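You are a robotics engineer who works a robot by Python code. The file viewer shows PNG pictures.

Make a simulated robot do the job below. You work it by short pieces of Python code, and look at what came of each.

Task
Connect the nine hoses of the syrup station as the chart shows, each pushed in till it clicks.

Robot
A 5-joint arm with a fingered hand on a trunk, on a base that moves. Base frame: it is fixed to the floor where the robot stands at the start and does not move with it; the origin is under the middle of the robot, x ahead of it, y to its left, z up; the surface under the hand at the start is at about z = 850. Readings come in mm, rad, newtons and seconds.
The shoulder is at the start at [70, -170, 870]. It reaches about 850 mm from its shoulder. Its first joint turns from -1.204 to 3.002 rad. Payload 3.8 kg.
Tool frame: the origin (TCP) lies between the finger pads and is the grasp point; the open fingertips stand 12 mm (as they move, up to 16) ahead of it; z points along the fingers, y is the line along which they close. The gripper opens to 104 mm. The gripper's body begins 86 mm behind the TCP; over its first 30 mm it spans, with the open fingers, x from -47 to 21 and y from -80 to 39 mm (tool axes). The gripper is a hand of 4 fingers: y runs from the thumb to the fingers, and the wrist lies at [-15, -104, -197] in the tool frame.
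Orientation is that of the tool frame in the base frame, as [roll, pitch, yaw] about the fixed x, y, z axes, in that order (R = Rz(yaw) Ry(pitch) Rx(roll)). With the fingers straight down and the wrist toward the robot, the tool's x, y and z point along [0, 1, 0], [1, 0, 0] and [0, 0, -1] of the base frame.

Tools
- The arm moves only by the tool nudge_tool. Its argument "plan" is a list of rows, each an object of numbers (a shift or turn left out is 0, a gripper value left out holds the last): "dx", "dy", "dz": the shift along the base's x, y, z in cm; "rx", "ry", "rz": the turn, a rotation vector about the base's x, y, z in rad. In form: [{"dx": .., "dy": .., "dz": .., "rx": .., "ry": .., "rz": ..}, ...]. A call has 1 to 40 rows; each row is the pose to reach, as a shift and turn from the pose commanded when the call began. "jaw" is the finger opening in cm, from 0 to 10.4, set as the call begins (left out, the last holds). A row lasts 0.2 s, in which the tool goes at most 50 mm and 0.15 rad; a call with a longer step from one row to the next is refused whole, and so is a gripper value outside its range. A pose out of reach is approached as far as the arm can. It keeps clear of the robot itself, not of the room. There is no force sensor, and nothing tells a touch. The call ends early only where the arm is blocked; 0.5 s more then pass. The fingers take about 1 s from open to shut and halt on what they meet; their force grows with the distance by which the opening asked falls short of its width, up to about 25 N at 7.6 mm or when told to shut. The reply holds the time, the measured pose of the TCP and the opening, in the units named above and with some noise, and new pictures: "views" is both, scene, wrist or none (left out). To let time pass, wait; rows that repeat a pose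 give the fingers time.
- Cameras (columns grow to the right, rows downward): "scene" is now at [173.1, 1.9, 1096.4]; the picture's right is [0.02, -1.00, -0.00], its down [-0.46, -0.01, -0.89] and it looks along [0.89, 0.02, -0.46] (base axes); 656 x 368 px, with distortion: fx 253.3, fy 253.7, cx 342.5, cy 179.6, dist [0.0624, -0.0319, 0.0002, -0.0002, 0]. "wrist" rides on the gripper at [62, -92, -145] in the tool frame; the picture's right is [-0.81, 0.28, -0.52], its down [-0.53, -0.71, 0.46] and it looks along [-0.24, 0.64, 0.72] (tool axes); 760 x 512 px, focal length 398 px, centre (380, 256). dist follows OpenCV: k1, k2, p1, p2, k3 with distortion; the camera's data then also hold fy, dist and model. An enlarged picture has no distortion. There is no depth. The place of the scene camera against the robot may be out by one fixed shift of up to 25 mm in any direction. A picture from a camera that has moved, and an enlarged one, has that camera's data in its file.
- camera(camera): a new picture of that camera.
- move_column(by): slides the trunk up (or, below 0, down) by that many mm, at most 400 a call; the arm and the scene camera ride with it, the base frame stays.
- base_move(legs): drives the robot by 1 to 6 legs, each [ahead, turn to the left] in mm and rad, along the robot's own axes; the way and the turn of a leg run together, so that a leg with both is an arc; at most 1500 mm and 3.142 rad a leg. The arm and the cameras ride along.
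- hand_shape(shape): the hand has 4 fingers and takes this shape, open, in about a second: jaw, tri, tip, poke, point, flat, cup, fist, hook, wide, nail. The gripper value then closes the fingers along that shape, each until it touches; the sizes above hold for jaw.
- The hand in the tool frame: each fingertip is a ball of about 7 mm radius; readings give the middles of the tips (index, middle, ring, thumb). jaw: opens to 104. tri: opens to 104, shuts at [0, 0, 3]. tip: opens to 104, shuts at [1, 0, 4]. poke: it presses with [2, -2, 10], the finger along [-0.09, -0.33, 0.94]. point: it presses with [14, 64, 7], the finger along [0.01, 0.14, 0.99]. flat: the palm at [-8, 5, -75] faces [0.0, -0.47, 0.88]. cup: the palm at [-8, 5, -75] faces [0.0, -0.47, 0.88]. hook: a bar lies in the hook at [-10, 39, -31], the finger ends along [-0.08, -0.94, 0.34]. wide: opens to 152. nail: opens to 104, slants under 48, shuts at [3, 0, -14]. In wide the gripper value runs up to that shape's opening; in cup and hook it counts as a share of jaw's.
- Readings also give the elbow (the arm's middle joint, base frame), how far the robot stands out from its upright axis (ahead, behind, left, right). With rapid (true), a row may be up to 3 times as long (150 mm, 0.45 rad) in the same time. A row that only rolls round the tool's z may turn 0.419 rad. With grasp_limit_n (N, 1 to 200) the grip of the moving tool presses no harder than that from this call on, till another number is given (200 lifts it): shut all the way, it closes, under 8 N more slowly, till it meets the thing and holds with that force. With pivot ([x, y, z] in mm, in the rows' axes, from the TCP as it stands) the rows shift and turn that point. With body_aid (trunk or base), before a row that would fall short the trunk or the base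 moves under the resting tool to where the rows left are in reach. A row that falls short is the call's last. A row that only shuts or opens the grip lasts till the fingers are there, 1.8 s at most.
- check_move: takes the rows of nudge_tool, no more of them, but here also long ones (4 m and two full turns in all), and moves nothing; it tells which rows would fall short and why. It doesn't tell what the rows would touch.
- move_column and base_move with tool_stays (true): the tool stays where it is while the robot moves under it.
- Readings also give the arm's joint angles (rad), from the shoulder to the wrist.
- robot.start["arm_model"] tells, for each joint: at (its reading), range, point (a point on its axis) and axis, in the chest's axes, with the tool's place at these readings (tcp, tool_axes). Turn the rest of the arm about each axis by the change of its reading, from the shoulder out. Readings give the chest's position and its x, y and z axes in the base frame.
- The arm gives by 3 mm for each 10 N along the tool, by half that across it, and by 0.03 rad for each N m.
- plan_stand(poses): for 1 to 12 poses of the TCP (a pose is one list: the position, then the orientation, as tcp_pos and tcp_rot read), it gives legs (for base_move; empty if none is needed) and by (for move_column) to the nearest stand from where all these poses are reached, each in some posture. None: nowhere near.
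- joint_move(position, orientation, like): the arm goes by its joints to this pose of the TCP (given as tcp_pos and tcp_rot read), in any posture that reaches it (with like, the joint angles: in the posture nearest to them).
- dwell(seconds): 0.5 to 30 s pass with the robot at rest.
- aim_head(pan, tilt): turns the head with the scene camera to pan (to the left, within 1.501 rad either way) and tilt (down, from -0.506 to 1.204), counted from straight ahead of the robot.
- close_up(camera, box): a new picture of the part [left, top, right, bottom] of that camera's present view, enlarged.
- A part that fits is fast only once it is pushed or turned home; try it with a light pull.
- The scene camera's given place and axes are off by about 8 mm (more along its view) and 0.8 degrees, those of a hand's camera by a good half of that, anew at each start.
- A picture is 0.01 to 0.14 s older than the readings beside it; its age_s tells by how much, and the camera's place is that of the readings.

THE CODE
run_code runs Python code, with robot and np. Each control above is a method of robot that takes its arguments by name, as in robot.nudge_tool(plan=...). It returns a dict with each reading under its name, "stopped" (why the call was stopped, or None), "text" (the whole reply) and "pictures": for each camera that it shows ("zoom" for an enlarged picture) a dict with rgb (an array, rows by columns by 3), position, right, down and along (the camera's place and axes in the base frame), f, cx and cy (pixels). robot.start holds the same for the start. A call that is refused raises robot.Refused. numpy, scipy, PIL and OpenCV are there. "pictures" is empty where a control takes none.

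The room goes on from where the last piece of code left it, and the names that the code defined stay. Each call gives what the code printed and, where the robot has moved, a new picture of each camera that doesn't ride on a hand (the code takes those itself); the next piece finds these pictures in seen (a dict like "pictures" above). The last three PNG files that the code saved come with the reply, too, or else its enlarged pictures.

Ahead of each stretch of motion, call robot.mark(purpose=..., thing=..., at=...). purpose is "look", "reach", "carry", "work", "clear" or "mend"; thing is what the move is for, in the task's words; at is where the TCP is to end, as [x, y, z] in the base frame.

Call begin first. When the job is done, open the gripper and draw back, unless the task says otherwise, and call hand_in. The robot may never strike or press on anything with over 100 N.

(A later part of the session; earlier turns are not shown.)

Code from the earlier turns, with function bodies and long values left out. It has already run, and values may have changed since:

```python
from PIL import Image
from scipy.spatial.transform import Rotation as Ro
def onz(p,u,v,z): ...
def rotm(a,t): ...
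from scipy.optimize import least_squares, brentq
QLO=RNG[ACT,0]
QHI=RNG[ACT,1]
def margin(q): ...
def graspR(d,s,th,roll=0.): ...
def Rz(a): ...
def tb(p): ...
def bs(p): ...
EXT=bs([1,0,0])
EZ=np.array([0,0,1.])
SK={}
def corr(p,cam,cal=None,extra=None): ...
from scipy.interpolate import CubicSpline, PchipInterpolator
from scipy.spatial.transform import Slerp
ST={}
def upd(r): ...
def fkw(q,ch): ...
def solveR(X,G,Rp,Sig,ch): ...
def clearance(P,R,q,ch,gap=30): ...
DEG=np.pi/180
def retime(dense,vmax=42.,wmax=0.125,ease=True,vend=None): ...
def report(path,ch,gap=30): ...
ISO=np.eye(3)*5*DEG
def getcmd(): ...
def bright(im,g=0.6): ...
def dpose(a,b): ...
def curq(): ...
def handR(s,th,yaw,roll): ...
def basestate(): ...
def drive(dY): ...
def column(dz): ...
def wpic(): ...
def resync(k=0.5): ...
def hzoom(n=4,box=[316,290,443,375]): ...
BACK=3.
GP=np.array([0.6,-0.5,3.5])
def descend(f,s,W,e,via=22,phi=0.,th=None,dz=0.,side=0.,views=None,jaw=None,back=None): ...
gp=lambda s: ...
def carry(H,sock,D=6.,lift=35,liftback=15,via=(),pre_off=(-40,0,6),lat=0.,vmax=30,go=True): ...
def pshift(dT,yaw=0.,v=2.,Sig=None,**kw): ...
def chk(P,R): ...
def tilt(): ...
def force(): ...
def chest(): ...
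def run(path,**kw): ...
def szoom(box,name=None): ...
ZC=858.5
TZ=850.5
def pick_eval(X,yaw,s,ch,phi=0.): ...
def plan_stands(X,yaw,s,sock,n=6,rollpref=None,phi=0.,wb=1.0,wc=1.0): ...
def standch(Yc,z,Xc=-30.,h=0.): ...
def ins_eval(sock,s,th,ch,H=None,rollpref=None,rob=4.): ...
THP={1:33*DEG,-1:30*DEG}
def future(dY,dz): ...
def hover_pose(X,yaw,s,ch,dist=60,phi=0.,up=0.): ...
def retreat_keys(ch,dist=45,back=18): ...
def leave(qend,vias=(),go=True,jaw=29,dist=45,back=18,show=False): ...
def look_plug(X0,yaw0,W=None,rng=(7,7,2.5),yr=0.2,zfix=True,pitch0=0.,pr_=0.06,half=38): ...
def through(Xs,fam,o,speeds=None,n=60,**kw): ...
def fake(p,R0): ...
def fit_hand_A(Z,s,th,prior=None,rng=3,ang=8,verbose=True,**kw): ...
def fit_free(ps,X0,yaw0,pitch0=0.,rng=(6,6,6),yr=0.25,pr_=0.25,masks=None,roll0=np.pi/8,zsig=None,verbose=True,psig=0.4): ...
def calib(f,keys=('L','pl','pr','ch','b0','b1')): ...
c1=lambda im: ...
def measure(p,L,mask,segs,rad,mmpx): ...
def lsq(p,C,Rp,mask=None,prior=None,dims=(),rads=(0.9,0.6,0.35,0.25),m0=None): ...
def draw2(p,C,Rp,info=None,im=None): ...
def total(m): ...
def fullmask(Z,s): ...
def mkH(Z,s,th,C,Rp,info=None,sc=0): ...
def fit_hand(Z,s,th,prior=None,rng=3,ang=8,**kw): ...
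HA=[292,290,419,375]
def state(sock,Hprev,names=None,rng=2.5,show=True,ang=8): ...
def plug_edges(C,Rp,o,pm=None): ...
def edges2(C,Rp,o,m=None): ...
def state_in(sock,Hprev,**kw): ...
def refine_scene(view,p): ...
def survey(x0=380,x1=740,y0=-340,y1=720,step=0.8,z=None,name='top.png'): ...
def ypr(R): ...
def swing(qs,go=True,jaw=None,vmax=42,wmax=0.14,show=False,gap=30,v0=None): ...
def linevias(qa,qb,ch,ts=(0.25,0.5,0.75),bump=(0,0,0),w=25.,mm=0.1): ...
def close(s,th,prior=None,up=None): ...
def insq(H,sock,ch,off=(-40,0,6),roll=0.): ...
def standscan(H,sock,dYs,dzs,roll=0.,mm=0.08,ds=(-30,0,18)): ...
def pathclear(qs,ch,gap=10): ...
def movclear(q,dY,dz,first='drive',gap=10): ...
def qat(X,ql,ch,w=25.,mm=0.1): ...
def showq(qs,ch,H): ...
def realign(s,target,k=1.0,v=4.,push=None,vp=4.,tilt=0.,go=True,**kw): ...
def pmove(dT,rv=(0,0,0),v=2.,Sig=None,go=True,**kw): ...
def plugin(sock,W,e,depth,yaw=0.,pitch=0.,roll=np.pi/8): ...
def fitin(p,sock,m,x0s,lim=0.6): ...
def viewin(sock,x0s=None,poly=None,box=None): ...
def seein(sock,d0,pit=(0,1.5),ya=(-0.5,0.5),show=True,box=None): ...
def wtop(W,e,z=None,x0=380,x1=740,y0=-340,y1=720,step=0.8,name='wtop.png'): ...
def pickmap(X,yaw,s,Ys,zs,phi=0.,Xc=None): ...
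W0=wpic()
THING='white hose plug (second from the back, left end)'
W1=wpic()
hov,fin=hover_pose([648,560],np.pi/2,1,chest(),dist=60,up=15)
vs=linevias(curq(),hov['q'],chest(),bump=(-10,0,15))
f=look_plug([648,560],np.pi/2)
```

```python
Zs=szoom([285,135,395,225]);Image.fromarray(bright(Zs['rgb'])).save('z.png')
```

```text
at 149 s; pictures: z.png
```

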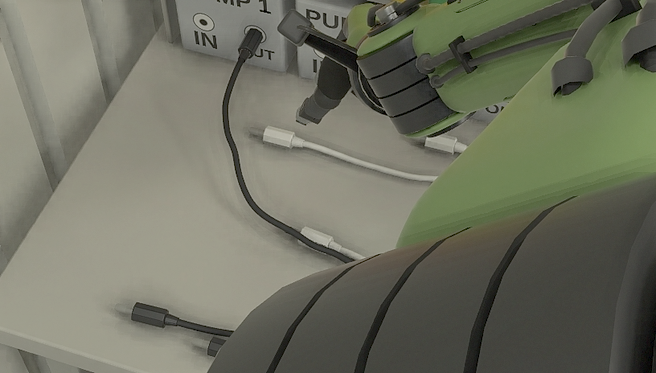

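```python
def holdscan(X,yaw,s,dY,dzs,roll=10.,th=None):
    d=bs([np.cos(yaw*DEG),np.sin(yaw*DEG),0]);R=graspR(d,s,THP[s] if th is None else th*DEG,roll*DEG)
    Sig=np.array([d*12*DEG,np.cross(EZ,d)*0.02*DEG,EZ*0.02*DEG]).T;out=[]
    for dz in dzs:
        ch=future(dY,dz);r=solveR(bs(X),GP,R,Sig,ch)
        out.append('    .     ' if r is None else '%4d(%5.2f)'%(r['u'][0]*12+roll,margin(r['q'])))
    print(X,yaw,' '.join(out))
dzs=(0,-40,-80,-120,-160,-210)
for X in ([620,600,930],[650,600,930],[680,600,930],[650,560,920]):
    for yaw in (0,20,40,60):holdscan(X,yaw,1,0,dzs)
```

```text
[620, 600, 930] 0   11( 0.03)    8( 0.08)    6( 0.08)    5(-0.04)    4(-0.14)    4(-0.24)
[620, 600, 930] 20    6( 0.25)    3( 0.27)    1( 0.15)    0( 0.04)   -2(-0.06)   -3(-0.16)
[620, 600, 930] 40    2( 0.43)   -1( 0.42)   -4( 0.30)   -7( 0.19)     .          .     
[620, 600, 930] 60   -1( 0.55)   -5( 0.54)  -10( 0.53)     .          .          .     
[650, 600, 930] 0   13( 0.07)   10( 0.12)    7( 0.17)    6( 0.07)    5(-0.03)    5(-0.14)
[650, 600, 930] 20    7( 0.30)    4( 0.34)    1( 0.24)    0( 0.13)   -2( 0.03)   -3(-0.07)
[650, 600, 930] 40    1( 0.47)   -1( 0.50)   -5( 0.38)   -8( 0.27)  -11( 0.17)     .     
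[650, 600, 930] 60   -2( 0.59)   -7( 0.58)  -11( 0.58)     .          .          .     
[680, 600, 930] 0     .        12( 0.15)   10( 0.20)    8( 0.19)    7( 0.08)    7(-0.03)
[680, 600, 930] 20    8( 0.35)    4( 0.38)    2( 0.34)    0( 0.23)   -1( 0.13)   -2( 0.03)
[680, 600, 930] 40    1( 0.53)   -2( 0.55)   -5( 0.47)   -9( 0.36)  -12( 0.26)     .     
[680, 600, 930] 60   -3( 0.64)   -7( 0.63)  -12( 0.62)     .          .          .     
[650, 560, 920] 0    7( 0.09)    3( 0.14)    1( 0.13)    0( 0.01)   -1(-0.09)   -2(-0.20)
[650, 560, 920] 20    2( 0.27)   -1( 0.32)   -4( 0.20)   -7( 0.08)   -9(-0.02)     .     
[650, 560, 920] 40   -1( 0.41)   -5( 0.43)  -10( 0.35)     .          .          .     
[650, 560, 920] 60   -4( 0.47)   -9( 0.45)     .          .          .          .
at 149 s; pictures: none, as the robot has not moved
```

```python
def nomH(s,th=None,pitch=0.,yaw=0.,along=4.):
    th=THP[s] if th is None else th
    R0=handR(s,th,0,0);e=R0@Rz(yaw*DEG)@rotm(np.array([0,1.,0]),pitch*DEG)@np.array([1.,0,0])
    C=GP+np.array([0,-1.6,0])+e*along
    return dict(s=s,th=th,e=e,C=C,tip=C+29*e)
for pit in (0,-8):
    print('pitch',pit,nomH(1,pitch=pit)['tip'].round(1))
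    standscan(nomH(1,pitch=pit),'P1I',(20,0,-20,-40,-60),(-120,-150,-180,-210,-240),roll=25,mm=0.02,ds=(-20,0,18))
```

```text
pitch 0 [28.3 -2.1 21.5]
dY 20 dz -120 roll [17, 19, 22] q [ 0.77  0.83  0.45 -1.4   2.79] m 0.17 (-3.6, 'wrist', 'left')
dY 20 dz -150 roll [16, 18, 20] q [ 0.76  0.86  0.56 -1.52  2.76] m 0.20 (-7.4, 'wrist', 'left')
dY 20 dz -180 roll [15, 17, 19] q [ 0.77  0.88  0.65 -1.62  2.73] m 0.20 (-9.7, 'wrist', 'left')
dY 20 dz -210 roll [15, 17, 19] q [ 0.78  0.9   0.72 -1.71  2.71] m 0.13 (-10.4, 'wrist', 'left')
dY 20 dz -240 roll [15, 17, 19] q [ 0.8   0.93  0.78 -1.78  2.68] m 0.06 (-9.7, 'wrist', 'left')
dY 0 dz -150 roll [20, 22, 25] q [ 0.82  0.84  0.5  -1.45  2.78] m 0.18 (4.7, 'wrist', 'left')
dY 0 dz -180 roll [19, 21, 23] q [ 0.82  0.86  0.59 -1.55  2.75] m 0.21 (2.4, 'wrist', 'left')
dY 0 dz -210 roll [19, 21, 23] q [ 0.83  0.89  0.67 -1.64  2.73] m 0.18 (1.7, 'wrist', 'left')
dY 0 dz -240 roll [19, 21, 23] q [ 0.85  0.91  0.73 -1.72  2.7 ] m 0.11 (2.5, 'wrist', 'left')
dY -20 dz -180 roll [23, 25, 28] q [ 0.88  0.85  0.53 -1.48  2.77] m 0.19 (14.8, 'wrist', 'left')
dY -20 dz -210 roll [22, 25, 27] q [ 0.89  0.87  0.61 -1.57  2.75] m 0.21 (14.0, 'wrist', 'left')
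dY -20 dz -240 roll [23, 25, 27] q [ 0.9   0.89  0.68 -1.65  2.72] m 0.17 (14.8, 'wrist', 'left')
dY -40 dz -240 roll [27, 29, 31] q [ 0.96  0.87  0.62 -1.58  2.75] m 0.22 (18.4, 'cam', 'rack')
pitch -8 [30.5 -2.1 17.4]
dY 20 dz -180 roll [13, 16, 19] q [ 0.92  0.89  0.45 -1.57  2.58] m 0.22 (-11.7, 'wrist', 'left')
dY 20 dz -210 roll [13, 16, 19] q [ 0.92  0.91  0.54 -1.67  2.56] m 0.14 (-12.1, 'wrist', 'left')
dY 20 dz -240 roll [14, 16, 19] q [ 0.94  0.93  0.61 -1.75  2.53] m 0.06 (-10.8, 'wrist', 'left')
dY 0 dz -180 roll [17, 20, 24] q [ 0.99  0.88  0.37 -1.49  2.59] m 0.28 (-3.9, 'cam', 'rack')
dY 0 dz -210 roll [17, 20, 23] q [ 0.98  0.9   0.47 -1.6   2.57] m 0.19 (-3.9, 'cam', 'rack')
dY 0 dz -240 roll [17, 20, 23] q [ 1.    0.92  0.55 -1.69  2.55] m 0.12 (-3.9, 'cam', 'rack')
dY -20 dz -240 roll [21, 24, 27] q [ 1.05  0.9   0.48 -1.61  2.57] m 0.18 (-3.9, 'cam', 'rack')
at 149 s; pictures: none, as the robot has not moved
```

```python
def hand_spheres(gap):
    h=gap/2;k=np.clip((gap-10)/20,0,1)
    return np.array([[1,h+14,-20,8],[4,33+h*0.25,-45,9],[6,27,-85,12],[0,-h-17,-25,9],[0,-36-h*0.3,-50,12],[0,-55,-95,22],[-10,10,-36+5*k,8],[-27,8,-41+5*k,8],[-28,33,-47,9],[-13,0,-105,35],[-13,-45,-125,35],[-15,-75,-160,42],[-15,-104,-197,45],[62,-92,-145,16]],float)
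def holdeval(X,yaw,th,roll,chs,s=1):
    d=bs([np.cos(yaw*DEG),np.sin(yaw*DEG),0]);R=graspR(d,s,th*DEG,roll*DEG)
    r0=solveR(bs(X),GP,R,ISO,chs[0])
    if r0 is None:return None
    R=r0['R'];out=[]
    for ch in chs:
        r=solveR(bs(X),GP,R,ISO,ch)
        if r is None:return None
        out.append((Ro.from_matrix(r['R']@R.T).magnitude(),margin(r['q']),clearance(r['P'],r['R'],r['q'],ch,10)[0],r['q'][2]))
    out=np.array(out);return dict(dev=out[:,0].max(),m=out[:,1].min(),cl=out[:,2].min(),q3=out[:,3].min(),R=R,q=r0['q'])
chs=[future(-22,dz) for dz in (0,-60,-120,-180,-230)]
res=[]
for X in (640,660,680):
  for Y in (590,620,650):
    for yaw in (0,15,30):
      for th in (33,43,53):
        r=holdeval([X,Y,925],yaw,th,15,chs)
        if r and r['m']>0.0 and r['cl']>8 and r['q3']>0.3:res.append((round(r['dev'],3),X,Y,yaw,th,round(r['m'],2),r['cl'],round(r['q3'],2)))
for r in sorted(res)[:15]:print(r)
```

```text
(np.float64(0.138), 640, 650, 15, 43, np.float64(0.03), np.float64(30.9), np.float64(0.78))
(np.float64(0.147), 640, 650, 30, 33, np.float64(0.05), np.float64(35.9), np.float64(0.83))
(np.float64(0.148), 660, 650, 15, 43, np.float64(0.09), np.float64(32.4), np.float64(0.67))
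(np.float64(0.15), 660, 650, 30, 33, np.float64(0.11), np.float64(35.8), np.float64(0.69))
(np.float64(0.15), 680, 620, 15, 33, np.float64(0.06), np.float64(40.7), np.float64(0.51))
(np.float64(0.161), 640, 650, 15, 53, np.float64(0.02), np.float64(37.5), np.float64(0.86))
(np.float64(0.161), 680, 650, 30, 33, np.float64(0.17), np.float64(36.7), np.float64(0.52))
(np.float64(0.166), 660, 620, 15, 43, np.float64(0.02), np.float64(46.1), np.float64(0.8))
(np.float64(0.174), 680, 620, 15, 43, np.float64(0.09), np.float64(47.4), np.float64(0.68))
(np.float64(0.176), 680, 620, 30, 33, np.float64(0.1), np.float64(39.9), np.float64(0.71))
(np.float64(0.178), 660, 620, 30, 33, np.float64(0.04), np.float64(52.3), np.float64(0.85))
(np.float64(0.19), 640, 650, 30, 43, np.float64(0.09), np.float64(49.4), np.float64(0.94))
(np.float64(0.194), 660, 650, 30, 43, np.float64(0.15), np.float64(48.5), np.float64(0.83))
(np.float64(0.199), 680, 590, 15, 43, np.float64(0.02), np.float64(48.8), np.float64(0.81))
(np.float64(0.199), 680, 650, 30, 43, np.float64(0.21), np.float64(40.5), np.float64(0.7))
at 149 s; pictures: none, as the robot has not moved
```

```python
drive(-25)
f=look_plug([647.4,554.5],np.pi/2)
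th,r=descend(f,1,f['W'],f['e'],dz=0.5)
W=wpic();Z=hzoom(1,HA)
Image.fromarray(np.hstack([f['im'],bright(Z['rgb'])])).save('w.png')
```

```text
t 150.0 base [-23.692 198.309   0.006] tcp [648.2 498.7 924.8] tcp-cmd (array([-1.1,  1.6,  0.1]), array([-0.,  0., -0.])) gap 30.8 None
W55  van:0.82(1.8,-0.6) haz:0.81(2.4,-0.2) P1I:0.84(0.8,-0.2) P2I:0.83(1.4,0.2)
W55 rings 4 extra [ 1.7  0.7 -1.6 -1.1 -1.6  0.9] cost 3.9
plug at [647.5 555.  858.8] yaw 89.9 pitch -0.0 roll 21.9 score 1.55
theta 34.7 dev [-1.7 -0.3 -0.2] off [-0.1 -2.2  1.2] q [-0.25  0.86  0.98 -0.34  2.19]
rows 6 min clear (16.4, 'ringKn', 'table') min margin 0.36
t 151.5 tcp [647.  552.2 862.1] err [-1.   0.4  1.5] [3. 0. 3.] gap 31.2 trunk+0 stopped: None
   push 2 N, side lean -0.4
at 151 s; pictures: scene, w.png
```

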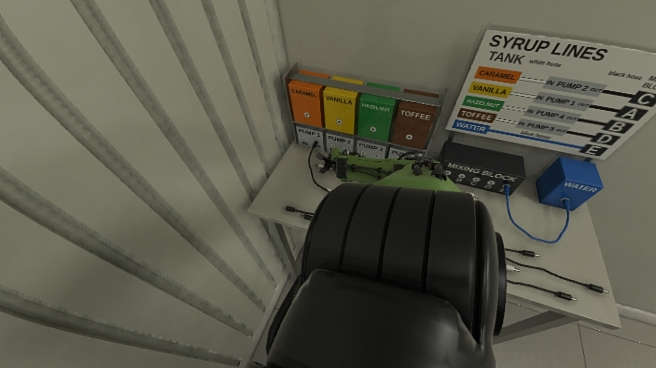

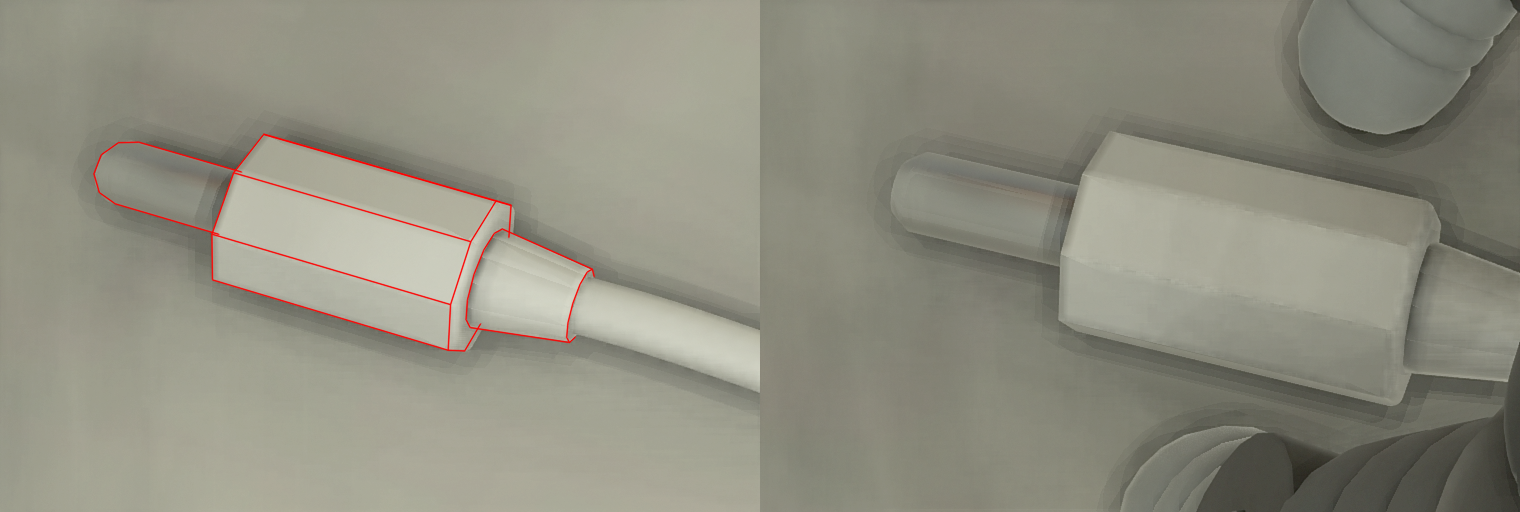

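```python
H=close(1,th,up=1.2)
chs=[future(0,dz) for dz in (0,-60,-120,-180,-230)]
res=[]
for X in (650,665,680):
  for Y in (635,655):
    for yaw in (10,20,30):
      for th_ in (35,42):
        r=holdeval([X,Y,930],yaw,th_,15,chs)
        if r and r['m']>0.0 and r['cl']>8 and r['q3']>0.3:res.append((round(float(r['dev']),3),X,Y,yaw,th_,round(float(r['m']),2),float(r['cl']),round(float(r['q3']),2)))
for r in sorted(res)[:10]:print(r)
```

```text
t 152.7 tcp [646.8 552.1 864.3] err [-1.2  0.3  2.5] [ 3. -0.  1.] gap 13.2 trunk+0 stopped: None
   push -0 N, side lean -0.1
fingers halted early; easing up
t 153.9 tcp [647.8 551.9 864.7] err [-0.2  0.2  1.7] [3. 0. 1.] gap 9.8 trunk+0 stopped: None
   push 0 N, side lean 0.0
in hand: along,side,up [ 1.96  2.07 -2.48] pitch,yaw,roll [ -0.5   4.3 -11.3] score 1.13 cost 3.2 n 16 tip [24.7 -4.8 22.9] spread 0.0 coarse [24.7 -4.7 22.9]
(0.123, 650, 655, 20, 35, 0.05, 28.7, 0.68)
(0.131, 650, 635, 20, 35, 0.01, 37.9, 0.77)
(0.133, 665, 655, 20, 35, 0.11, 30.3, 0.57)
(0.136, 665, 635, 20, 35, 0.05, 38.7, 0.68)
(0.141, 650, 655, 20, 42, 0.08, 34.4, 0.77)
(0.144, 650, 655, 30, 35, 0.09, 36.4, 0.79)
(0.145, 680, 635, 20, 35, 0.11, 40.5, 0.57)
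(0.147, 665, 655, 30, 35, 0.13, 36.6, 0.69)
(0.148, 665, 655, 20, 42, 0.12, 35.4, 0.68)
(0.154, 680, 655, 30, 35, 0.19, 37.4, 0.57)
at 154 s; pictures: scene, w.png
```

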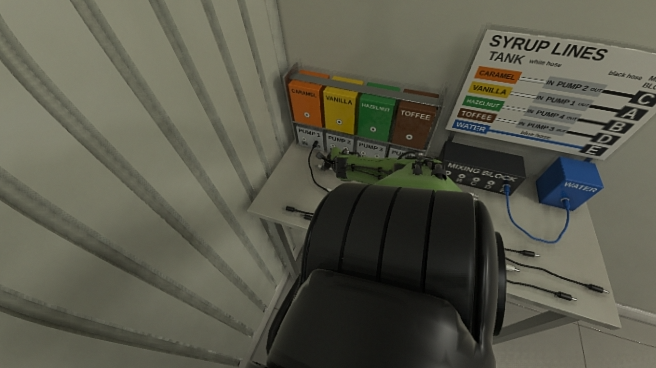

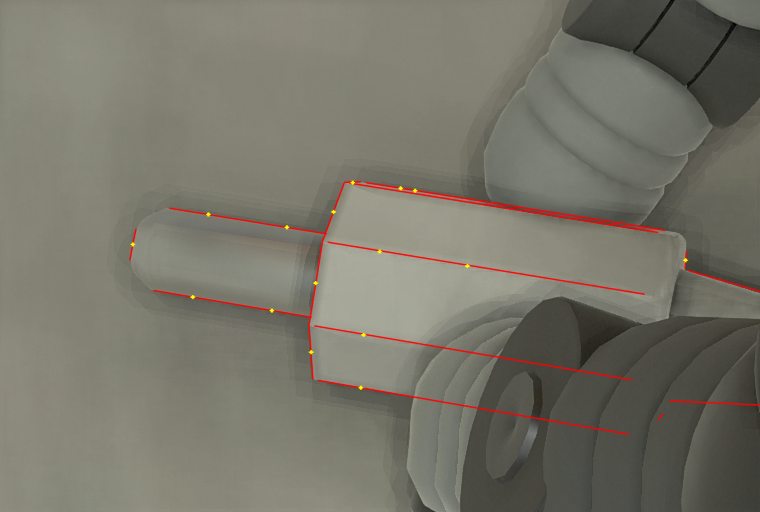

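```python
robot.mark(purpose='mend',thing='grip the white plug lower, at its axis',at=[float(v) for v in ST['P']-3*EZ])
Pc,Rc=getcmd();X0=Pc+Rc@GP
q1=solveR(X0-1.0*EZ,GP,Rc,ISO,chest());q2=solveR(X0-3.0*EZ-bs([0,1,0]),GP,Rc,ISO,chest())
run([q1,q1,q2],jaw=24)
run([q2]*5,jaw=0)
Z=hzoom(1,HA);H=fit_hand(Z,1,th,prior=np.array([BACK,1.5,-0.5,0,0,0.]),rng=3,ang=7);Image.fromarray(H['im']).save('w.png')
```

```text
t 155.0 tcp [646.7 550.8 861.7] err [-1.3  0.1  1.7] [4. 0. 1.] gap 25.3 trunk+0 stopped: None
   push 3 N, side lean -0.2
t 156.5 tcp [646.2 551.  861.6] err [-1.8  0.3  1.6] [4. 0. 3.] gap 9.8 trunk+0 stopped: None
   push 5 N, side lean -0.3
in hand: along,side,up [ 3.08  1.39 -0.33] pitch,yaw,roll [ -0.5   1.5 -11. ] score 1.23 cost 1.4 n 17 tip [26.9 -2.7 21.8] spread 0.1 coarse [26.7 -1.8 23.4]
at 156 s; pictures: scene, w.png
```

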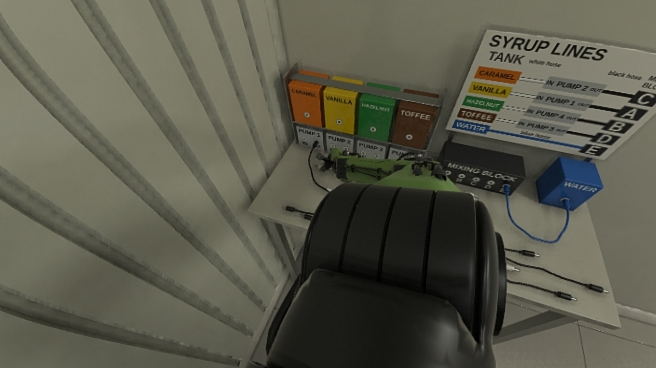

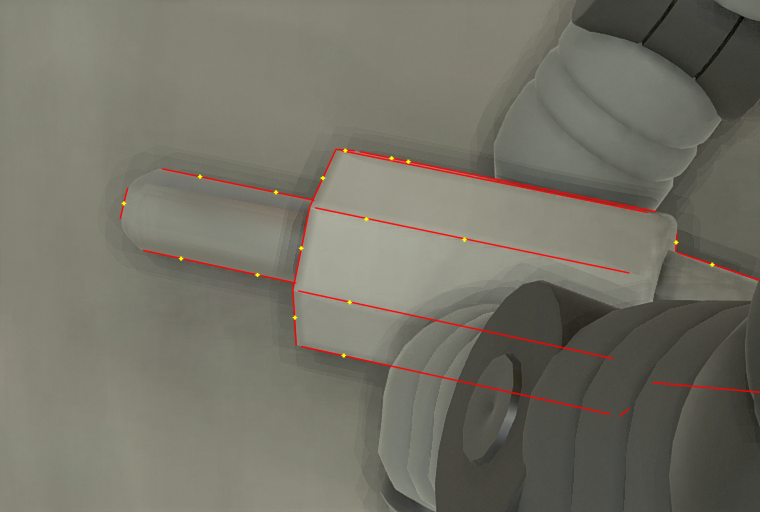

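```python
THING='white hose plug to PUMP 1 IN'
hp=holdeval([660,655,932],20,37,15,chs);print({k:np.round(v,2) for k,v in hp.items() if k!='R'})
q0=curq();ch=chest()
qa=qat([646,562,905],q0+(hp['q']-q0)*0.22,ch);qb=qat([648,600,930],q0+(hp['q']-q0)*0.55,ch);q_=qat([647,554,875],q0+(hp['q']-q0)*0.07,ch)
showq([q_,qa,qb,hp['q']],ch,H)
swing([q_,qa,qb,hp['q']],go=False,gap=10,v0=14,vmax=30)
```

```text
{'dev': np.float64(0.13), 'm': np.float64(0.09), 'cl': np.float64(31.3), 'q3': np.float64(0.65), 'q': array([ 0.52,  0.72,  0.65, -1.23,  2.69])}
    [-0.32  0.91  1.06 -0.37  2.23] GP [647. 554. 874.] plug dir [-0.05  1.   -0.  ] y [1.   0.02 0.02] (35.9, 'idxDIP', 'table')
    [-0.38  0.98  1.2  -0.52  2.3 ] GP [647. 563. 903.] plug dir [-0.01  1.   -0.02] y [ 1.   -0.01  0.06] (40.3, 'idxPIP', 'rack')
    [-0.01  0.84  1.19 -1.15  2.44] GP [650. 601. 928.] plug dir [0.56 0.83 0.02] y [ 0.81 -0.58 -0.03] (55.3, 'idxPIP', 'rack')
    [ 0.52  0.72  0.65 -1.23  2.69] GP [660. 655. 932.] plug dir [0.92 0.39 0.02] y [ 0.35 -0.87 -0.34] (57.8, 'wrist', 'left')
rows 14 min clear (25.8, 'idxDIP', 'table') min margin 0.32
[648 550 867] [648 560 906] [668 546 907] [660 569 919] [645 620 940] [654 648 946] [659 652 936]
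at 156 s; pictures: none, as the robot has not moved
```

```python
def glidepath(vias,qend,ch=None,q0=None,n=40,w=12.,ease=1.0,mm=0.06):
    """pinch point along a smooth curve through vias (table coords) to posture qend; posture stays near the joint-space line"""
    ch=ch or chest();q0=curq() if q0 is None else q0
    Pa,Ra=fkw(q0,ch);Pb,Rb=fkw(qend,ch);Xs=np.array([tb(Pa+Ra@GP)]+[np.array(v,float) for v in vias]+[tb(Pb+Rb@GP)])
    d=np.concatenate([[0],np.cumsum(np.linalg.norm(np.diff(Xs,axis=0),axis=1))]);d/=d[-1]
    fx=PchipInterpolator(d,Xs) if len(Xs)>2 else (lambda t:Xs[0]+(Xs[1]-Xs[0])*t)
    lo=np.minimum(QLO+mm,np.minimum(q0,qend)-1e-3);hi=np.maximum(QHI-mm,np.maximum(q0,qend)+1e-3)
    qs=[q0];sl=Slerp([0,1],Ro.from_matrix([Ra,Rb]))
    for t in np.linspace(0,1,n)[1:-1]:
        X=bs(fx(t));te=t**ease;ql=q0+(qend-q0)*te;Rl=sl(te).as_matrix();qp=qs[-1]
        def f(q):
            P,R=fkw(q,ch);return np.concatenate([P+R@GP-X,w*(q-ql),0.8*w*Ro.from_matrix(R@Rl.T).as_rotvec()])
        qs.append(least_squares(f,np.clip(qp,lo+1e-4,hi-1e-4),bounds=(lo,hi)).x)
    qs.append(qend);return [dict(zip('PR',fkw(q,ch)),q=q) for q in qs]
def glide(vias,qend,go=True,jaw=None,gap=10,v0=14,v1=14,vmax=36,wmax=0.14,H=None,ease=1.0,w=12.,views=None,pre=()):
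    ch=chest();dense=list(pre)+glidepath(vias,qend,ch,q0=pre[-1]['q'] if len(pre) else None,ease=ease,w=w)
    P0,P1=dense[0]['P'],dense[-1]['P']
    for d_ in dense:d_['v']=min(vmax,np.linalg.norm(d_['P']-P0)*0.6+v0,np.linalg.norm(d_['P']-P1)*0.6+v1)
    path=retime(dense,wmax=wmax);report(path[1:],ch,gap)
    if not go:
        for s_ in path[::2]:print('  ',tb(s_['P']+s_['R']@GP).round(0),s_['q'].round(2),tb(s_['R']@H['e']).round(2) if H else '',tb(s_['R'][:,1]).round(2))
        return path
    return run(path,jaw=jaw,views=views)
_=glide([[646,560,895],[648,600,930]],hp['q'],go=False,H=H,vmax=30)
```

```text
rows 11 min clear (41.1, 'idxPIP', 'rack') min margin 0.32
   [647. 554. 865.] [-0.29  0.89  1.02 -0.37  2.24] [-0.01  1.    0.01] [ 1.   -0.02 -0.  ]
   [646. 561. 896.] [-0.33  0.93  1.22 -0.67  2.41] [0.18 0.98 0.02] [ 0.98 -0.21  0.  ]
   [647. 576. 916.] [-0.2   0.89  1.27 -0.99  2.47] [0.42 0.91 0.03] [ 0.9  -0.44  0.  ]
   [648. 596. 929.] [ 0.02  0.82  1.18 -1.23  2.5 ] [0.65 0.76 0.03] [ 0.75 -0.66 -0.05]
   [651. 617. 931.] [ 0.28  0.76  0.96 -1.34  2.55] [ 0.82  0.57 -0.01] [ 0.54 -0.83 -0.15]
   [659. 650. 932.] [ 0.5   0.72  0.68 -1.25  2.67] [0.92 0.4  0.01] [ 0.36 -0.88 -0.32]
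at 156 s; pictures: none, as the robot has not moved
```

```python
robot.mark(purpose='carry',thing=THING,at=[float(v) for v in SK['P1I']-20*EXT])
r=glide([[646,560,895],[648,600,930]],hp['q'],H=H,vmax=30)
def column_stay(dz):
    r=robot.move_column(by=float(dz),tool_stays=True);upd(r);old=getcmd();resync()
    print('t %.1f'%ST['t'],'chest z',ST['CP'][2],'tcp',tb(ST['P']).round(1),'moved',dpose((ST['P'],ST['R']),old),'tcp-cmd',dpose((ST['P'],ST['R']),getcmd()),'q',curq().round(2),r['stopped']);print(r['text'][:300]);return r
Z=hzoom(1,HA);H1=fit_hand(Z,1,H['th'],prior=H['x'],rng=2.5,ang=8)
W=wpic();Image.fromarray(np.hstack([W['rgb'],H1['im']])).save('w.png')
```

```text
rows 11 min clear (41.1, 'idxPIP', 'rack') min margin 0.32
t 159.6 tcp [658.8 652.8 934. ] err [ 0.5 -0.2 -0.3] [1. 5. 1.] gap 9.9 trunk+0 stopped: None
   push 0 N, side lean 0.1
in hand: along,side,up [ 4.37  0.48 -2.59] pitch,yaw,roll [-5.5  0.5 -6.6] score 0.83 cost 4.2 n 13 tip [28.  -1.2 22.3] spread 0.0 coarse [28.2 -1.7 21.2]
at 162 s; pictures: scene, w.png
```

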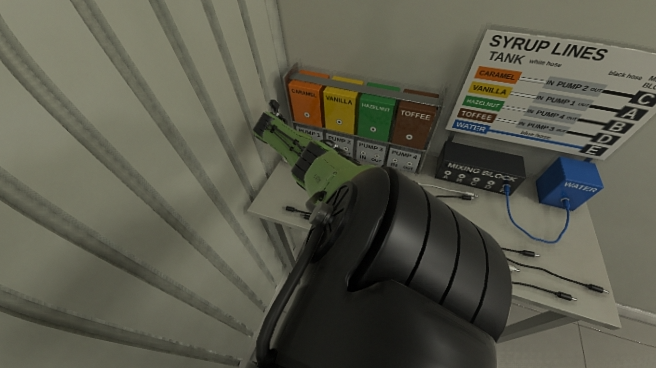

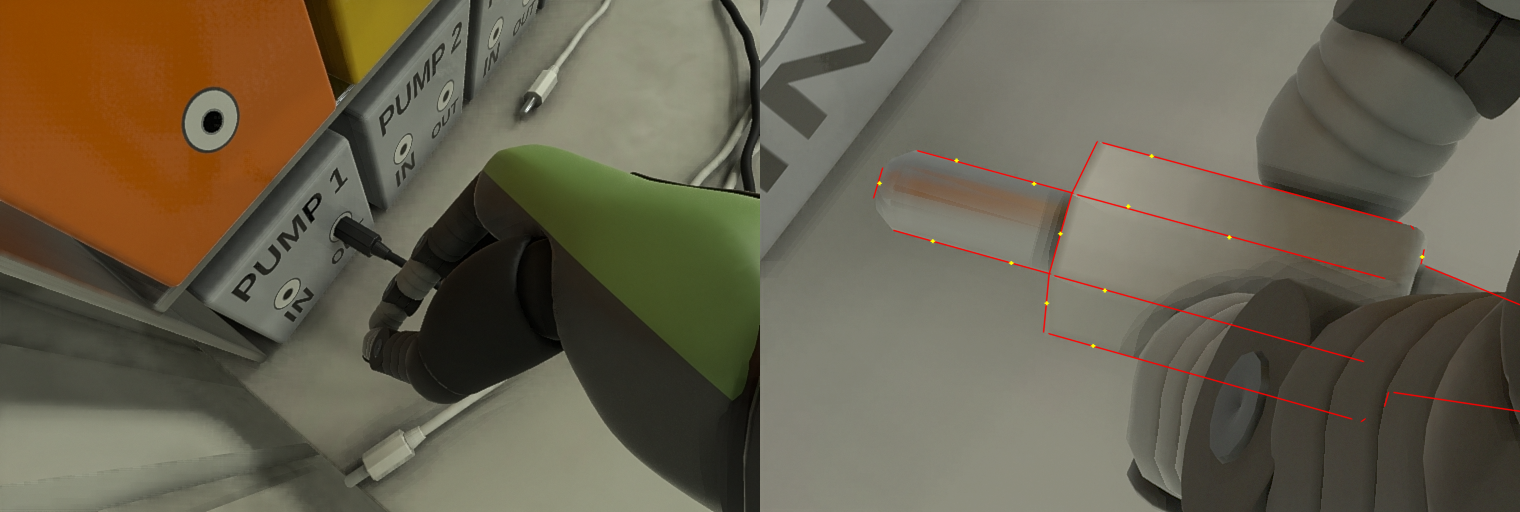

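```python
r=robot.dwell(seconds=0.5);upd(r);print(ST['tips'],ST['gap'])
W=wpic()
pc=corr(W,'wrist');print(tb(onz(pc,388,455,ZC)),tb(onz(pc,350,481,ZC)),tb(onz(pc,470,400,TZ+3)))
tl=survey()
```

```text
[[  1.8   4.1   3.3]
 [ -8.9  -3.5 -49.5]
 [-25.9  -7.3 -55.8]
 [  0.4  -5.4   2.7]] 0.0
[633.8   700.787 858.5  ] [643.58  724.292 858.5  ] [611.455 648.306 853.5  ]
survey rings 12 [-0.2 -1.1 -0.9  2.9 -1.1 -0.6] pixel->table: X=740-0.8*v, Y=720-0.8*u
at 163 s; pictures: scene, top.png
```

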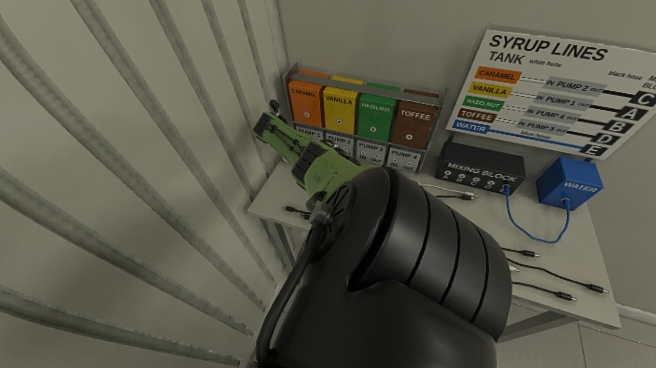

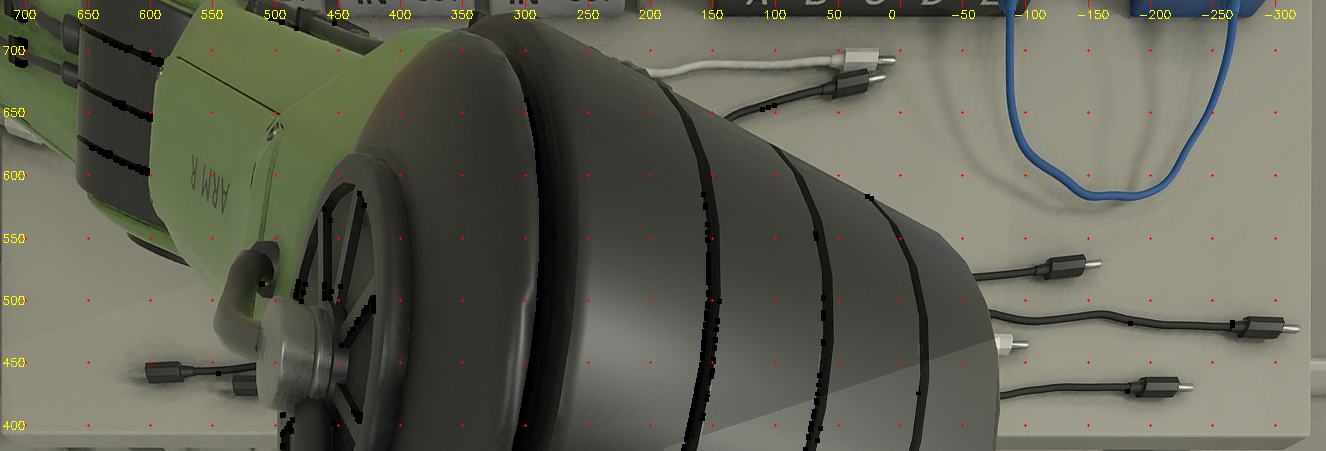

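```python
f=look_plug([634,701],67*DEG,half=45)
Image.fromarray(np.hstack([f['W']['rgb'],f['im']])).save('w.png');wtop(f['W'],f['e'],y0=200,y1=760)
Z3=robot.close_up(camera='wrist',box=[620,0,760,230])['pictures']['zoom'];Image.fromarray(bright(Z3['rgb'])).save('z.png')
```

```text
W57  P1I:0.79(2.4,-1.6) P2I:0.80(1.4,-2.0) P2O:0.81(0.8,-2.2) P3I:0.81(0.0,-2.6)
W57 rings 4 extra [-1.6  0.1  0.8  0.4 -2.2  0.1] cost 3.0
plug at [634.6 698.2 858.4] yaw 67.4 pitch -0.6 roll 20.3 score 0.96
at 163 s; pictures: w.png, wtop.png, z.png
```

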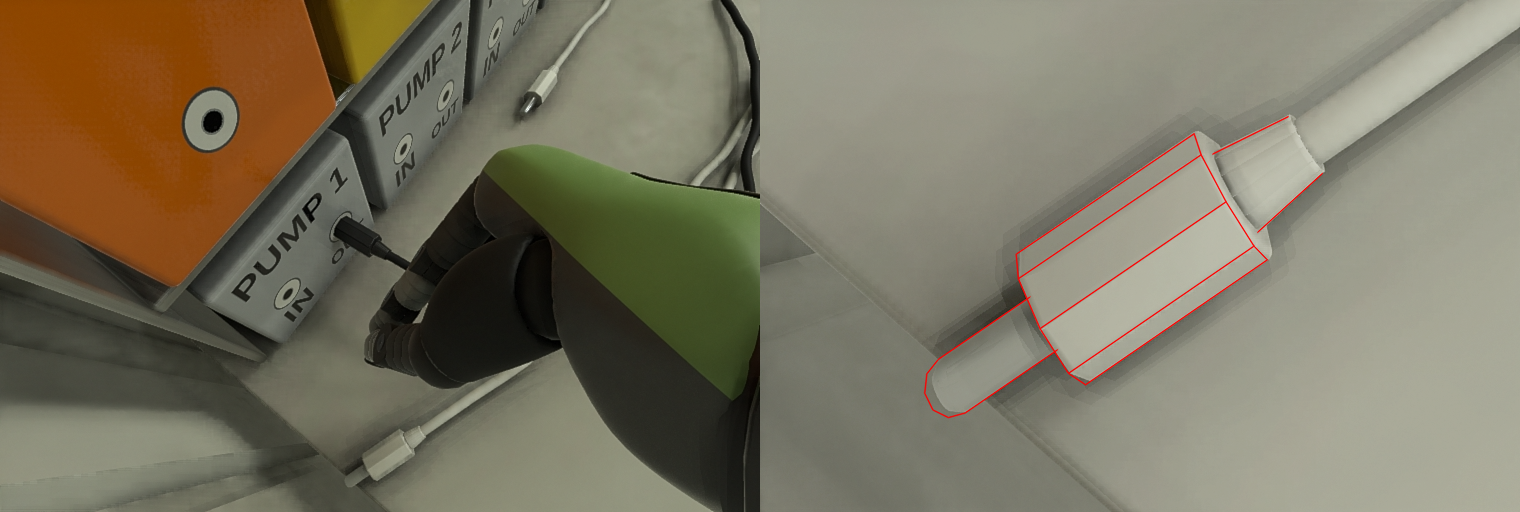

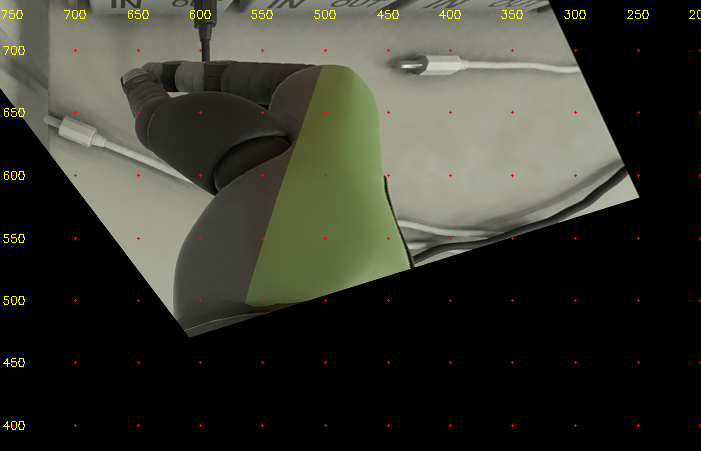

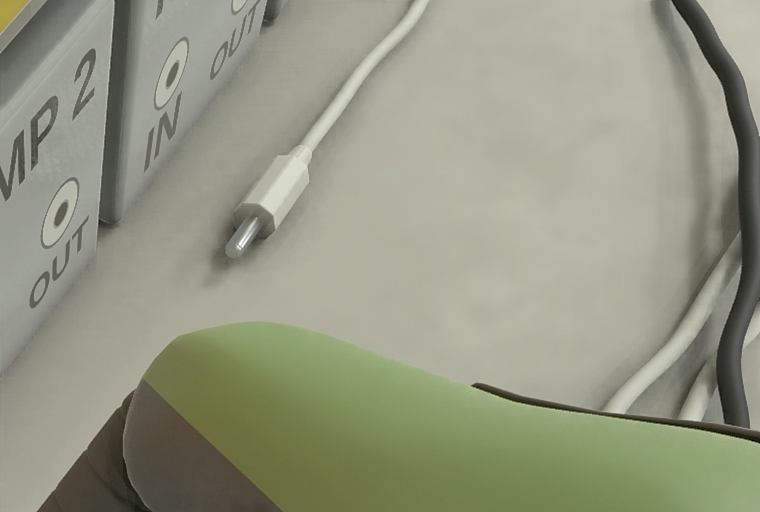

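```python
print(basestate(),chest()[0][2])
pickmap([634.6,698.2],67.4*DEG,1,np.arange(100,400,20),np.arange(1436,1130,-30))
```

```text
(np.float64(-23.900011414078225), np.float64(197.36611146396672), np.float64(0.006849028737656138)) 1405.3
       100  120  140  160  180  200  220  240  260  280  300  320  340  360  380
 1436    .    .    .    .    .    .    .    .    .    .    .    .  8.9  6.8  5.5
 1406    .    .    .    .    .    .    .    .    .    .  6.4  3.8  2.4  1.6  1.3
 1376    .    .    .    .    .    .    .    .  6.1  2.6  1.0  0.3  0.0  0.1  0.7
 1346    .    .    .    .    .    .  8.8  3.1  0.6  0.0  0.2  0.7  1.7    .    .
 1316    .    .    .    .    .  6.8  1.5  0.0  0.6  2.0  3.6    .    .    .    .
 1286    .    .    .    .  6.4  0.9  0.2  2.2  5.2  8.6    .    .    .    .    .
 1256    .    .    .  7.5  1.0  0.4  4.1  9.2    .    .    .    .    .    .    .
 1226    .    .    .  1.9  0.2  4.9    .    .    .    .    .    .    .    .    .
 1196    .    .  4.6  0.0  3.4    .    .    .    .    .    .    .    .    .    .
 1166    .    .  1.5  0.7  8.9    .    .    .    .    .    .    .    .    .    .
 1136    .  6.4  0.2  2.5    .    .    .    .    .    .    .    .    .    .    .
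at 163 s; pictures: none, as the robot has not moved
```

```python
for dz in (-140,-150,-160,-170,-180):
    print(dz,pick_eval([634.6,698.2],67.4*DEG,1,future(0,dz)))
for pit in (0,-6):standscan(nomH(1,pitch=pit),'P1I',(0,),(-140,-150,-160,-170,-180),roll=25,mm=0.02,ds=(-20,0,20))
```

```text
-140 {'cost': np.float64(0.10911667754588839), 'th': np.float64(33.5), 'dev': array([-0.5, -0.2, -0.3]), 'q': array([ 0.24,  0.82,  1.18, -1.18,  2.07]), 'cl': (18.2, 'ringKn', 'table')}
-150 {'cost': np.float64(0.7471088511733721), 'th': np.float64(34.2), 'dev': array([-1.2, -0.6, -0.7]), 'q': array([ 0.23,  0.83,  1.21, -1.2 ,  2.09]), 'cl': (17.6, 'ringKn', 'table')}
-160 {'cost': np.float64(1.9438742795247337), 'th': np.float64(35.0), 'dev': array([-2. , -1. , -1.1]), 'q': array([ 0.22,  0.84,  1.25, -1.22,  2.11]), 'cl': (17.1, 'ringKn', 'table')}
-170 {'cost': np.float64(3.6873905057338856), 'th': np.float64(35.8), 'dev': array([-2.8, -1.4, -1.5]), 'q': array([ 0.21,  0.86,  1.28, -1.25,  2.12]), 'cl': (16.4, 'ringKn', 'table')}
-180 {'cost': np.float64(5.966561465541365), 'th': np.float64(36.6), 'dev': array([-3.7, -1.7, -1.9]), 'q': array([ 0.21,  0.87,  1.31, -1.27,  2.14]), 'cl': (15.8, 'ringKn', 'table')}
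at 163 s; pictures: none, as the robot has not moved
```

```python
for pit in (0,-6):standscan(nomH(1,pitch=pit),'P1I',(0,15,30),(-150,-170,-190,-210,-230),roll=25,mm=-1,ds=(-20,0,20))
```

```text
dY 0 dz -190 roll [24, 26, 29] q [ 0.9   0.85  0.52 -1.48  2.77] m 0.19 (16.5, 'idxDIP', 'rack')
dY 0 dz -210 roll [24, 26, 28] q [ 0.91  0.87  0.58 -1.54  2.75] m 0.21 (16.5, 'idxDIP', 'rack')
dY 0 dz -230 roll [24, 26, 28] q [ 0.92  0.88  0.63 -1.6   2.74] m 0.21 (16.5, 'idxDIP', 'rack')
dY 15 dz -150 roll [22, 24, 27] q [ 0.86  0.84  0.44 -1.39  2.79] m 0.17 (11.2, 'wrist', 'left')
dY 15 dz -170 roll [21, 23, 26] q [ 0.86  0.85  0.51 -1.47  2.77] m 0.19 (9.5, 'wrist', 'left')
dY 15 dz -190 roll [21, 23, 26] q [ 0.86  0.87  0.57 -1.54  2.75] m 0.21 (8.5, 'wrist', 'left')
dY 15 dz -210 roll [21, 23, 25] q [ 0.87  0.88  0.63 -1.6   2.74] m 0.21 (8.3, 'wrist', 'left')
dY 15 dz -230 roll [21, 23, 25] q [ 0.88  0.89  0.67 -1.65  2.72] m 0.17 (8.7, 'wrist', 'left')
dY 30 dz -150 roll [19, 21, 24] q [ 0.82  0.85  0.5  -1.45  2.77] m 0.18 (1.9, 'wrist', 'left')
dY 30 dz -170 roll [18, 20, 23] q [ 0.81  0.86  0.56 -1.53  2.76] m 0.20 (0.3, 'wrist', 'left')
dY 30 dz -190 roll [18, 20, 23] q [ 0.82  0.88  0.62 -1.59  2.74] m 0.22 (-0.7, 'wrist', 'left')
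dY 30 dz -210 roll [18, 20, 22] q [ 0.83  0.89  0.67 -1.65  2.72] m 0.17 (-0.9, 'wrist', 'left')
dY 30 dz -230 roll [18, 20, 22] q [ 0.84  0.91  0.71 -1.7   2.7 ] m 0.12 (-0.5, 'wrist', 'left')
dY 15 dz -190 roll [19, 22, 26] q [ 0.98  0.88  0.41 -1.49  2.63] m 0.27 (7.3, 'wrist', 'left')
dY 15 dz -210 roll [19, 22, 25] q [ 0.98  0.89  0.48 -1.56  2.62] m 0.22 (7.1, 'wrist', 'left')
dY 15 dz -230 roll [19, 22, 25] q [ 0.99  0.9   0.53 -1.62  2.6 ] m 0.17 (7.7, 'wrist', 'left')
dY 30 dz -150 roll [17, 20, 24] q [ 0.95  0.86  0.32 -1.39  2.65] m 0.28 (0.2, 'wrist', 'left')
dY 30 dz -170 roll [17, 19, 23] q [ 0.94  0.87  0.4  -1.48  2.63] m 0.28 (-1.5, 'wrist', 'left')
dY 30 dz -190 roll [16, 19, 22] q [ 0.94  0.89  0.47 -1.56  2.62] m 0.23 (-2.3, 'wrist', 'left')
dY 30 dz -210 roll [16, 19, 22] q [ 0.94  0.9   0.53 -1.62  2.6 ] m 0.17 (-2.4, 'wrist', 'left')
dY 30 dz -230 roll [17, 19, 22] q [ 0.95  0.91  0.58 -1.68  2.59] m 0.13 (-1.7, 'wrist', 'left')
at 163 s; pictures: none, as the robot has not moved
```

```python
def fut(dY,dz,dh=0.):
    """chest after a leg [dY,dh] and a column move dz"""
    ch=chest();X,Y,h=basestate();B=bs([X,Y,0]);B[2]=0
    a=ch[1][:,0].copy();a[2]=0;a/=np.linalg.norm(a)
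    step=Rz(dh/2)@a*dY*(np.sinc(dh/2/np.pi))
    return B+step+Rz(dh)@(ch[0]-B)+dz*EZ,Rz(dh)@ch[1]
def ins_ok(H,sock,ch,roll,ds=(-15,20)):
    so=[insq(H,sock,ch,(d,0,0),roll) for d in ds]
    if any(s is None for s in so):return None
    return dict(roll=round(so[-1]['u'][0]*12+roll),q3=round(float(so[-1]['q'][2]),2),m=round(float(min(margin(s['q']) for s in so)),2),cl=min(clearance(s['P'],s['R'],s['q'],ch,10) for s in so))
for dh in (-15,-10,-5,0,5,10):
  for dY in (-40,-20,0,20,40):
    for dz in (-100,-130,-160,-190,-220,-250):
        ch=fut(dY,dz,dh*DEG);a=pick_eval([634.6,698.2],67.4*DEG,1,ch)
        if a is None or a['cost']>3:continue
        b=[ins_ok(nomH(1,a['th']*DEG,pitch=p_),'P1I',ch,25) for p_ in (0,-7)]
        if None in b or min(x['m'] for x in b)<0.08 or min(x['cl'][0] for x in b)<5:continue
        print(dh,dY,dz,'pick %.1f'%a['cost'],a['dev'],b)
```

```text
-10 20 -250 pick 1.6 [-0.5  0.9  1.4] [{'roll': 35, 'q3': 0.86, 'm': 0.19, 'cl': (16.6, 'idxDIP', 'rack')}, {'roll': 32, 'q3': 0.69, 'm': 0.18, 'cl': (7.3, 'cam', 'rack')}]
-10 40 -220 pick 0.2 [0.  0.4 0.5] [{'roll': 31, 'q3': 0.86, 'm': 0.19, 'cl': (16.5, 'idxDIP', 'rack')}, {'roll': 28, 'q3': 0.7, 'm': 0.17, 'cl': (5.9, 'cam', 'rack')}]
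-10 40 -250 pick 0.2 [ 0.2 -0.3 -0.5] [{'roll': 31, 'q3': 0.91, 'm': 0.13, 'cl': (16.4, 'idxDIP', 'rack')}, {'roll': 29, 'q3': 0.75, 'm': 0.11, 'cl': (5.4, 'cam', 'rack')}]
-5 20 -190 pick 0.4 [-0.5 -0.5 -0.6] [{'roll': 29, 'q3': 0.68, 'm': 0.18, 'cl': (16.6, 'idxDIP', 'rack')}, {'roll': 28, 'q3': 0.5, 'm': 0.29, 'cl': (7.3, 'cam', 'rack')}]
-5 40 -160 pick 0.6 [-1.  -0.5 -0.6] [{'roll': 27, 'q3': 0.68, 'm': 0.16, 'cl': (16.4, 'wrist', 'left')}, {'roll': 25, 'q3': 0.5, 'm': 0.3, 'cl': (8.7, 'cam', 'rack')}]
at 163 s; pictures: none, as the robot has not moved
```

```python
def leg(d,dh):
    r=robot.base_move(legs=[[float(d),float(dh)]]);upd(r);resync()
    print('t %.1f'%ST['t'],'base',np.round(basestate(),3),'tcp',tb(ST['P']).round(1),'tcp-cmd',dpose((ST['P'],ST['R']),getcmd()),'gap',ST['gap'],r['stopped']);return r
def movclear(q,dY,dz,dh=0.,first='drive',gap=10):
    seq=[(dY*t,0,dh*t) for t in np.linspace(0,1,8)]+[(dY,dz*t,dh) for t in np.linspace(0,1,6)] if first=='drive' else [(0,dz*t,0) for t in np.linspace(0,1,6)]+[(dY*t,dz,dh*t) for t in np.linspace(0,1,8)]
    return min(clearance(*fkw(q,fut(*a)),q,fut(*a),gap) for a in seq)
dY,dz,dh=38,-178,-5.5*DEG
chf=fut(dY,dz,dh);print(pick_eval([634.6,698.2],67.4*DEG,1,chf),[ins_ok(nomH(1,34*DEG,pitch=p_),'P1I',chf,25) for p_ in (0,-7)])
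hov,fin=hover_pose([634.6,698.2],67.4*DEG,1,chf,dist=60,up=5)
print(movclear(hov['q'],dY,dz,dh,gap=30))
_=glide([],hov['q'],go=False,gap=30,vmax=42,v0=25,v1=25)
```

```text
{'cost': np.float64(1.2929862789045536), 'th': np.float64(34.3), 'dev': array([-1.3, -0.8, -1. ]), 'q': array([ 0.22,  0.81,  1.4 , -1.31,  2.04]), 'cl': (17.6, 'ringKn', 'table')} [{'roll': 27, 'q3': 0.73, 'm': 0.17, 'cl': (16.8, 'idxDIP', 'rack')}, {'roll': 25, 'q3': 0.56, 'm': 0.26, 'cl': (8.7, 'cam', 'rack')}]
(62.3, 'ringKn', 'table')
rows 9 min clear (52.3, 'cam', 'left') min margin 0.37
   [655. 657. 938.] [ 0.52  0.71  0.69 -1.26  2.66]  [ 0.36 -0.87 -0.33]
   [639. 663. 968.] [ 0.39  0.74  0.98 -1.39  2.61]  [ 0.49 -0.83 -0.26]
   [ 621.  670. 1001.] [ 0.23  0.79  1.26 -1.42  2.55]  [ 0.66 -0.72 -0.2 ]
   [ 600.  677. 1041.] [ 0.08  0.87  1.5  -1.4   2.49]  [ 0.82 -0.56 -0.1 ]
   [ 577.  685. 1084.] [-0.03  0.98  1.69 -1.37  2.43]  [ 0.93 -0.37  0.02]
at 163 s; pictures: none, as the robot has not moved
```

```python
robot.mark(purpose='mend',thing='pick up the white hose plug that slipped',at=[float(v) for v in bs([633,695,ZC+3])])
r=glide([],hov['q'],jaw=28,gap=30,vmax=42,v0=25,v1=25)
leg(dY,dh)
for dz in (-150,-160,-170,-180):
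    chf=fut(0,dz);a=pick_eval([634.6,698.2],67.4*DEG,1,chf);print(dz,round(a['cost'],2),a['dev'],[ins_ok(nomH(1,34*DEG,pitch=p_),'P1I',chf,25) for p_ in (0,-7)],tb(fkw(curq(),chf)[0]).round(0))
print(ST['tips'],ST['gap'])
```

```text
rows 9 min clear (52.3, 'cam', 'left') min margin 0.37
t 165.2 tcp [ 572.7  684.2 1094.7] err [-0.3  0.8  1.5] [-1. -3.  3.] gap 28.1 trunk+0 stopped: None
   push -1 N, side lean -0.0
t 166.5 base [-22.909 236.427  -0.089] tcp [ 618.   664.9 1091.5] tcp-cmd (array([ 0.6,  2.2, -2.2]), array([-3., -1.,  0.])) gap 28.1 None
-150 0.04 [0.2 0.1 0.2] [{'roll': 28, 'q3': 0.65, 'm': 0.15, 'cl': (16.8, 'idxDIP', 'rack')}, {'roll': 26, 'q3': 0.46, 'm': 0.29, 'cl': (8.7, 'cam', 'rack')}] [618. 663. 944.]
-160 0.09 [-0.4 -0.2 -0.3] [{'roll': 27, 'q3': 0.68, 'm': 0.16, 'cl': (16.8, 'idxDIP', 'rack')}, {'roll': 26, 'q3': 0.49, 'm': 0.3, 'cl': (8.7, 'cam', 'rack')}] [618. 663. 934.]
-170 0.65 [-1.  -0.6 -0.7] [{'roll': 27, 'q3': 0.71, 'm': 0.17, 'cl': (16.8, 'idxDIP', 'rack')}, {'roll': 25, 'q3': 0.53, 'm': 0.29, 'cl': (8.7, 'cam', 'rack')}] [618. 663. 924.]
-180 1.69 [-1.5 -0.9 -1.1] [{'roll': 27, 'q3': 0.73, 'm': 0.18, 'cl': (16.8, 'idxDIP', 'rack')}, {'roll': 25, 'q3': 0.56, 'm': 0.26, 'cl': (8.7, 'cam', 'rack')}] [618. 663. 914.]
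[[ -0.3  21.2   3.6]
 [ -9.4  -3.5 -48. ]
 [-23.8  -7.3 -54.9]
 [  0.  -22.3   2.6]] 28.1
at 167 s; pictures: scene
```

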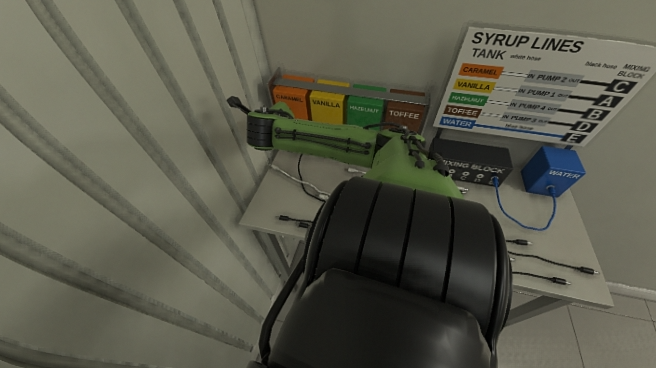

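```python
Zs=szoom([245,130,365,230]);Image.fromarray(bright(Zs['rgb'])).save('z.png')
W=wpic();Image.fromarray(W['rgb']).save('w0.png')
column(-170)
f=look_plug([634.6,698.2],67.4*DEG)
Image.fromarray(np.hstack([f['W']['rgb'],f['im']])).save('w.png')
```

```text
t 169.0 chest z 1236.4 tcp [617.7 662.6 924. ] tcp-cmd (array([ 1. ,  0.1, -0.7]), array([-1., -2.,  1.])) None
W58  P1I:0.81(1.0,-0.2) P3I:0.81(0.2,-0.4)
W58 rings 2 extra [-0.5 -0.3 -0.1  0.4 -0.8 -0.3] cost 1.2
plug at [635.2 697.8 858.5] yaw 69.2 pitch -2.1 roll 20.1 score 0.79
at 169 s; pictures: scene, z.png, w0.png, w.png
```

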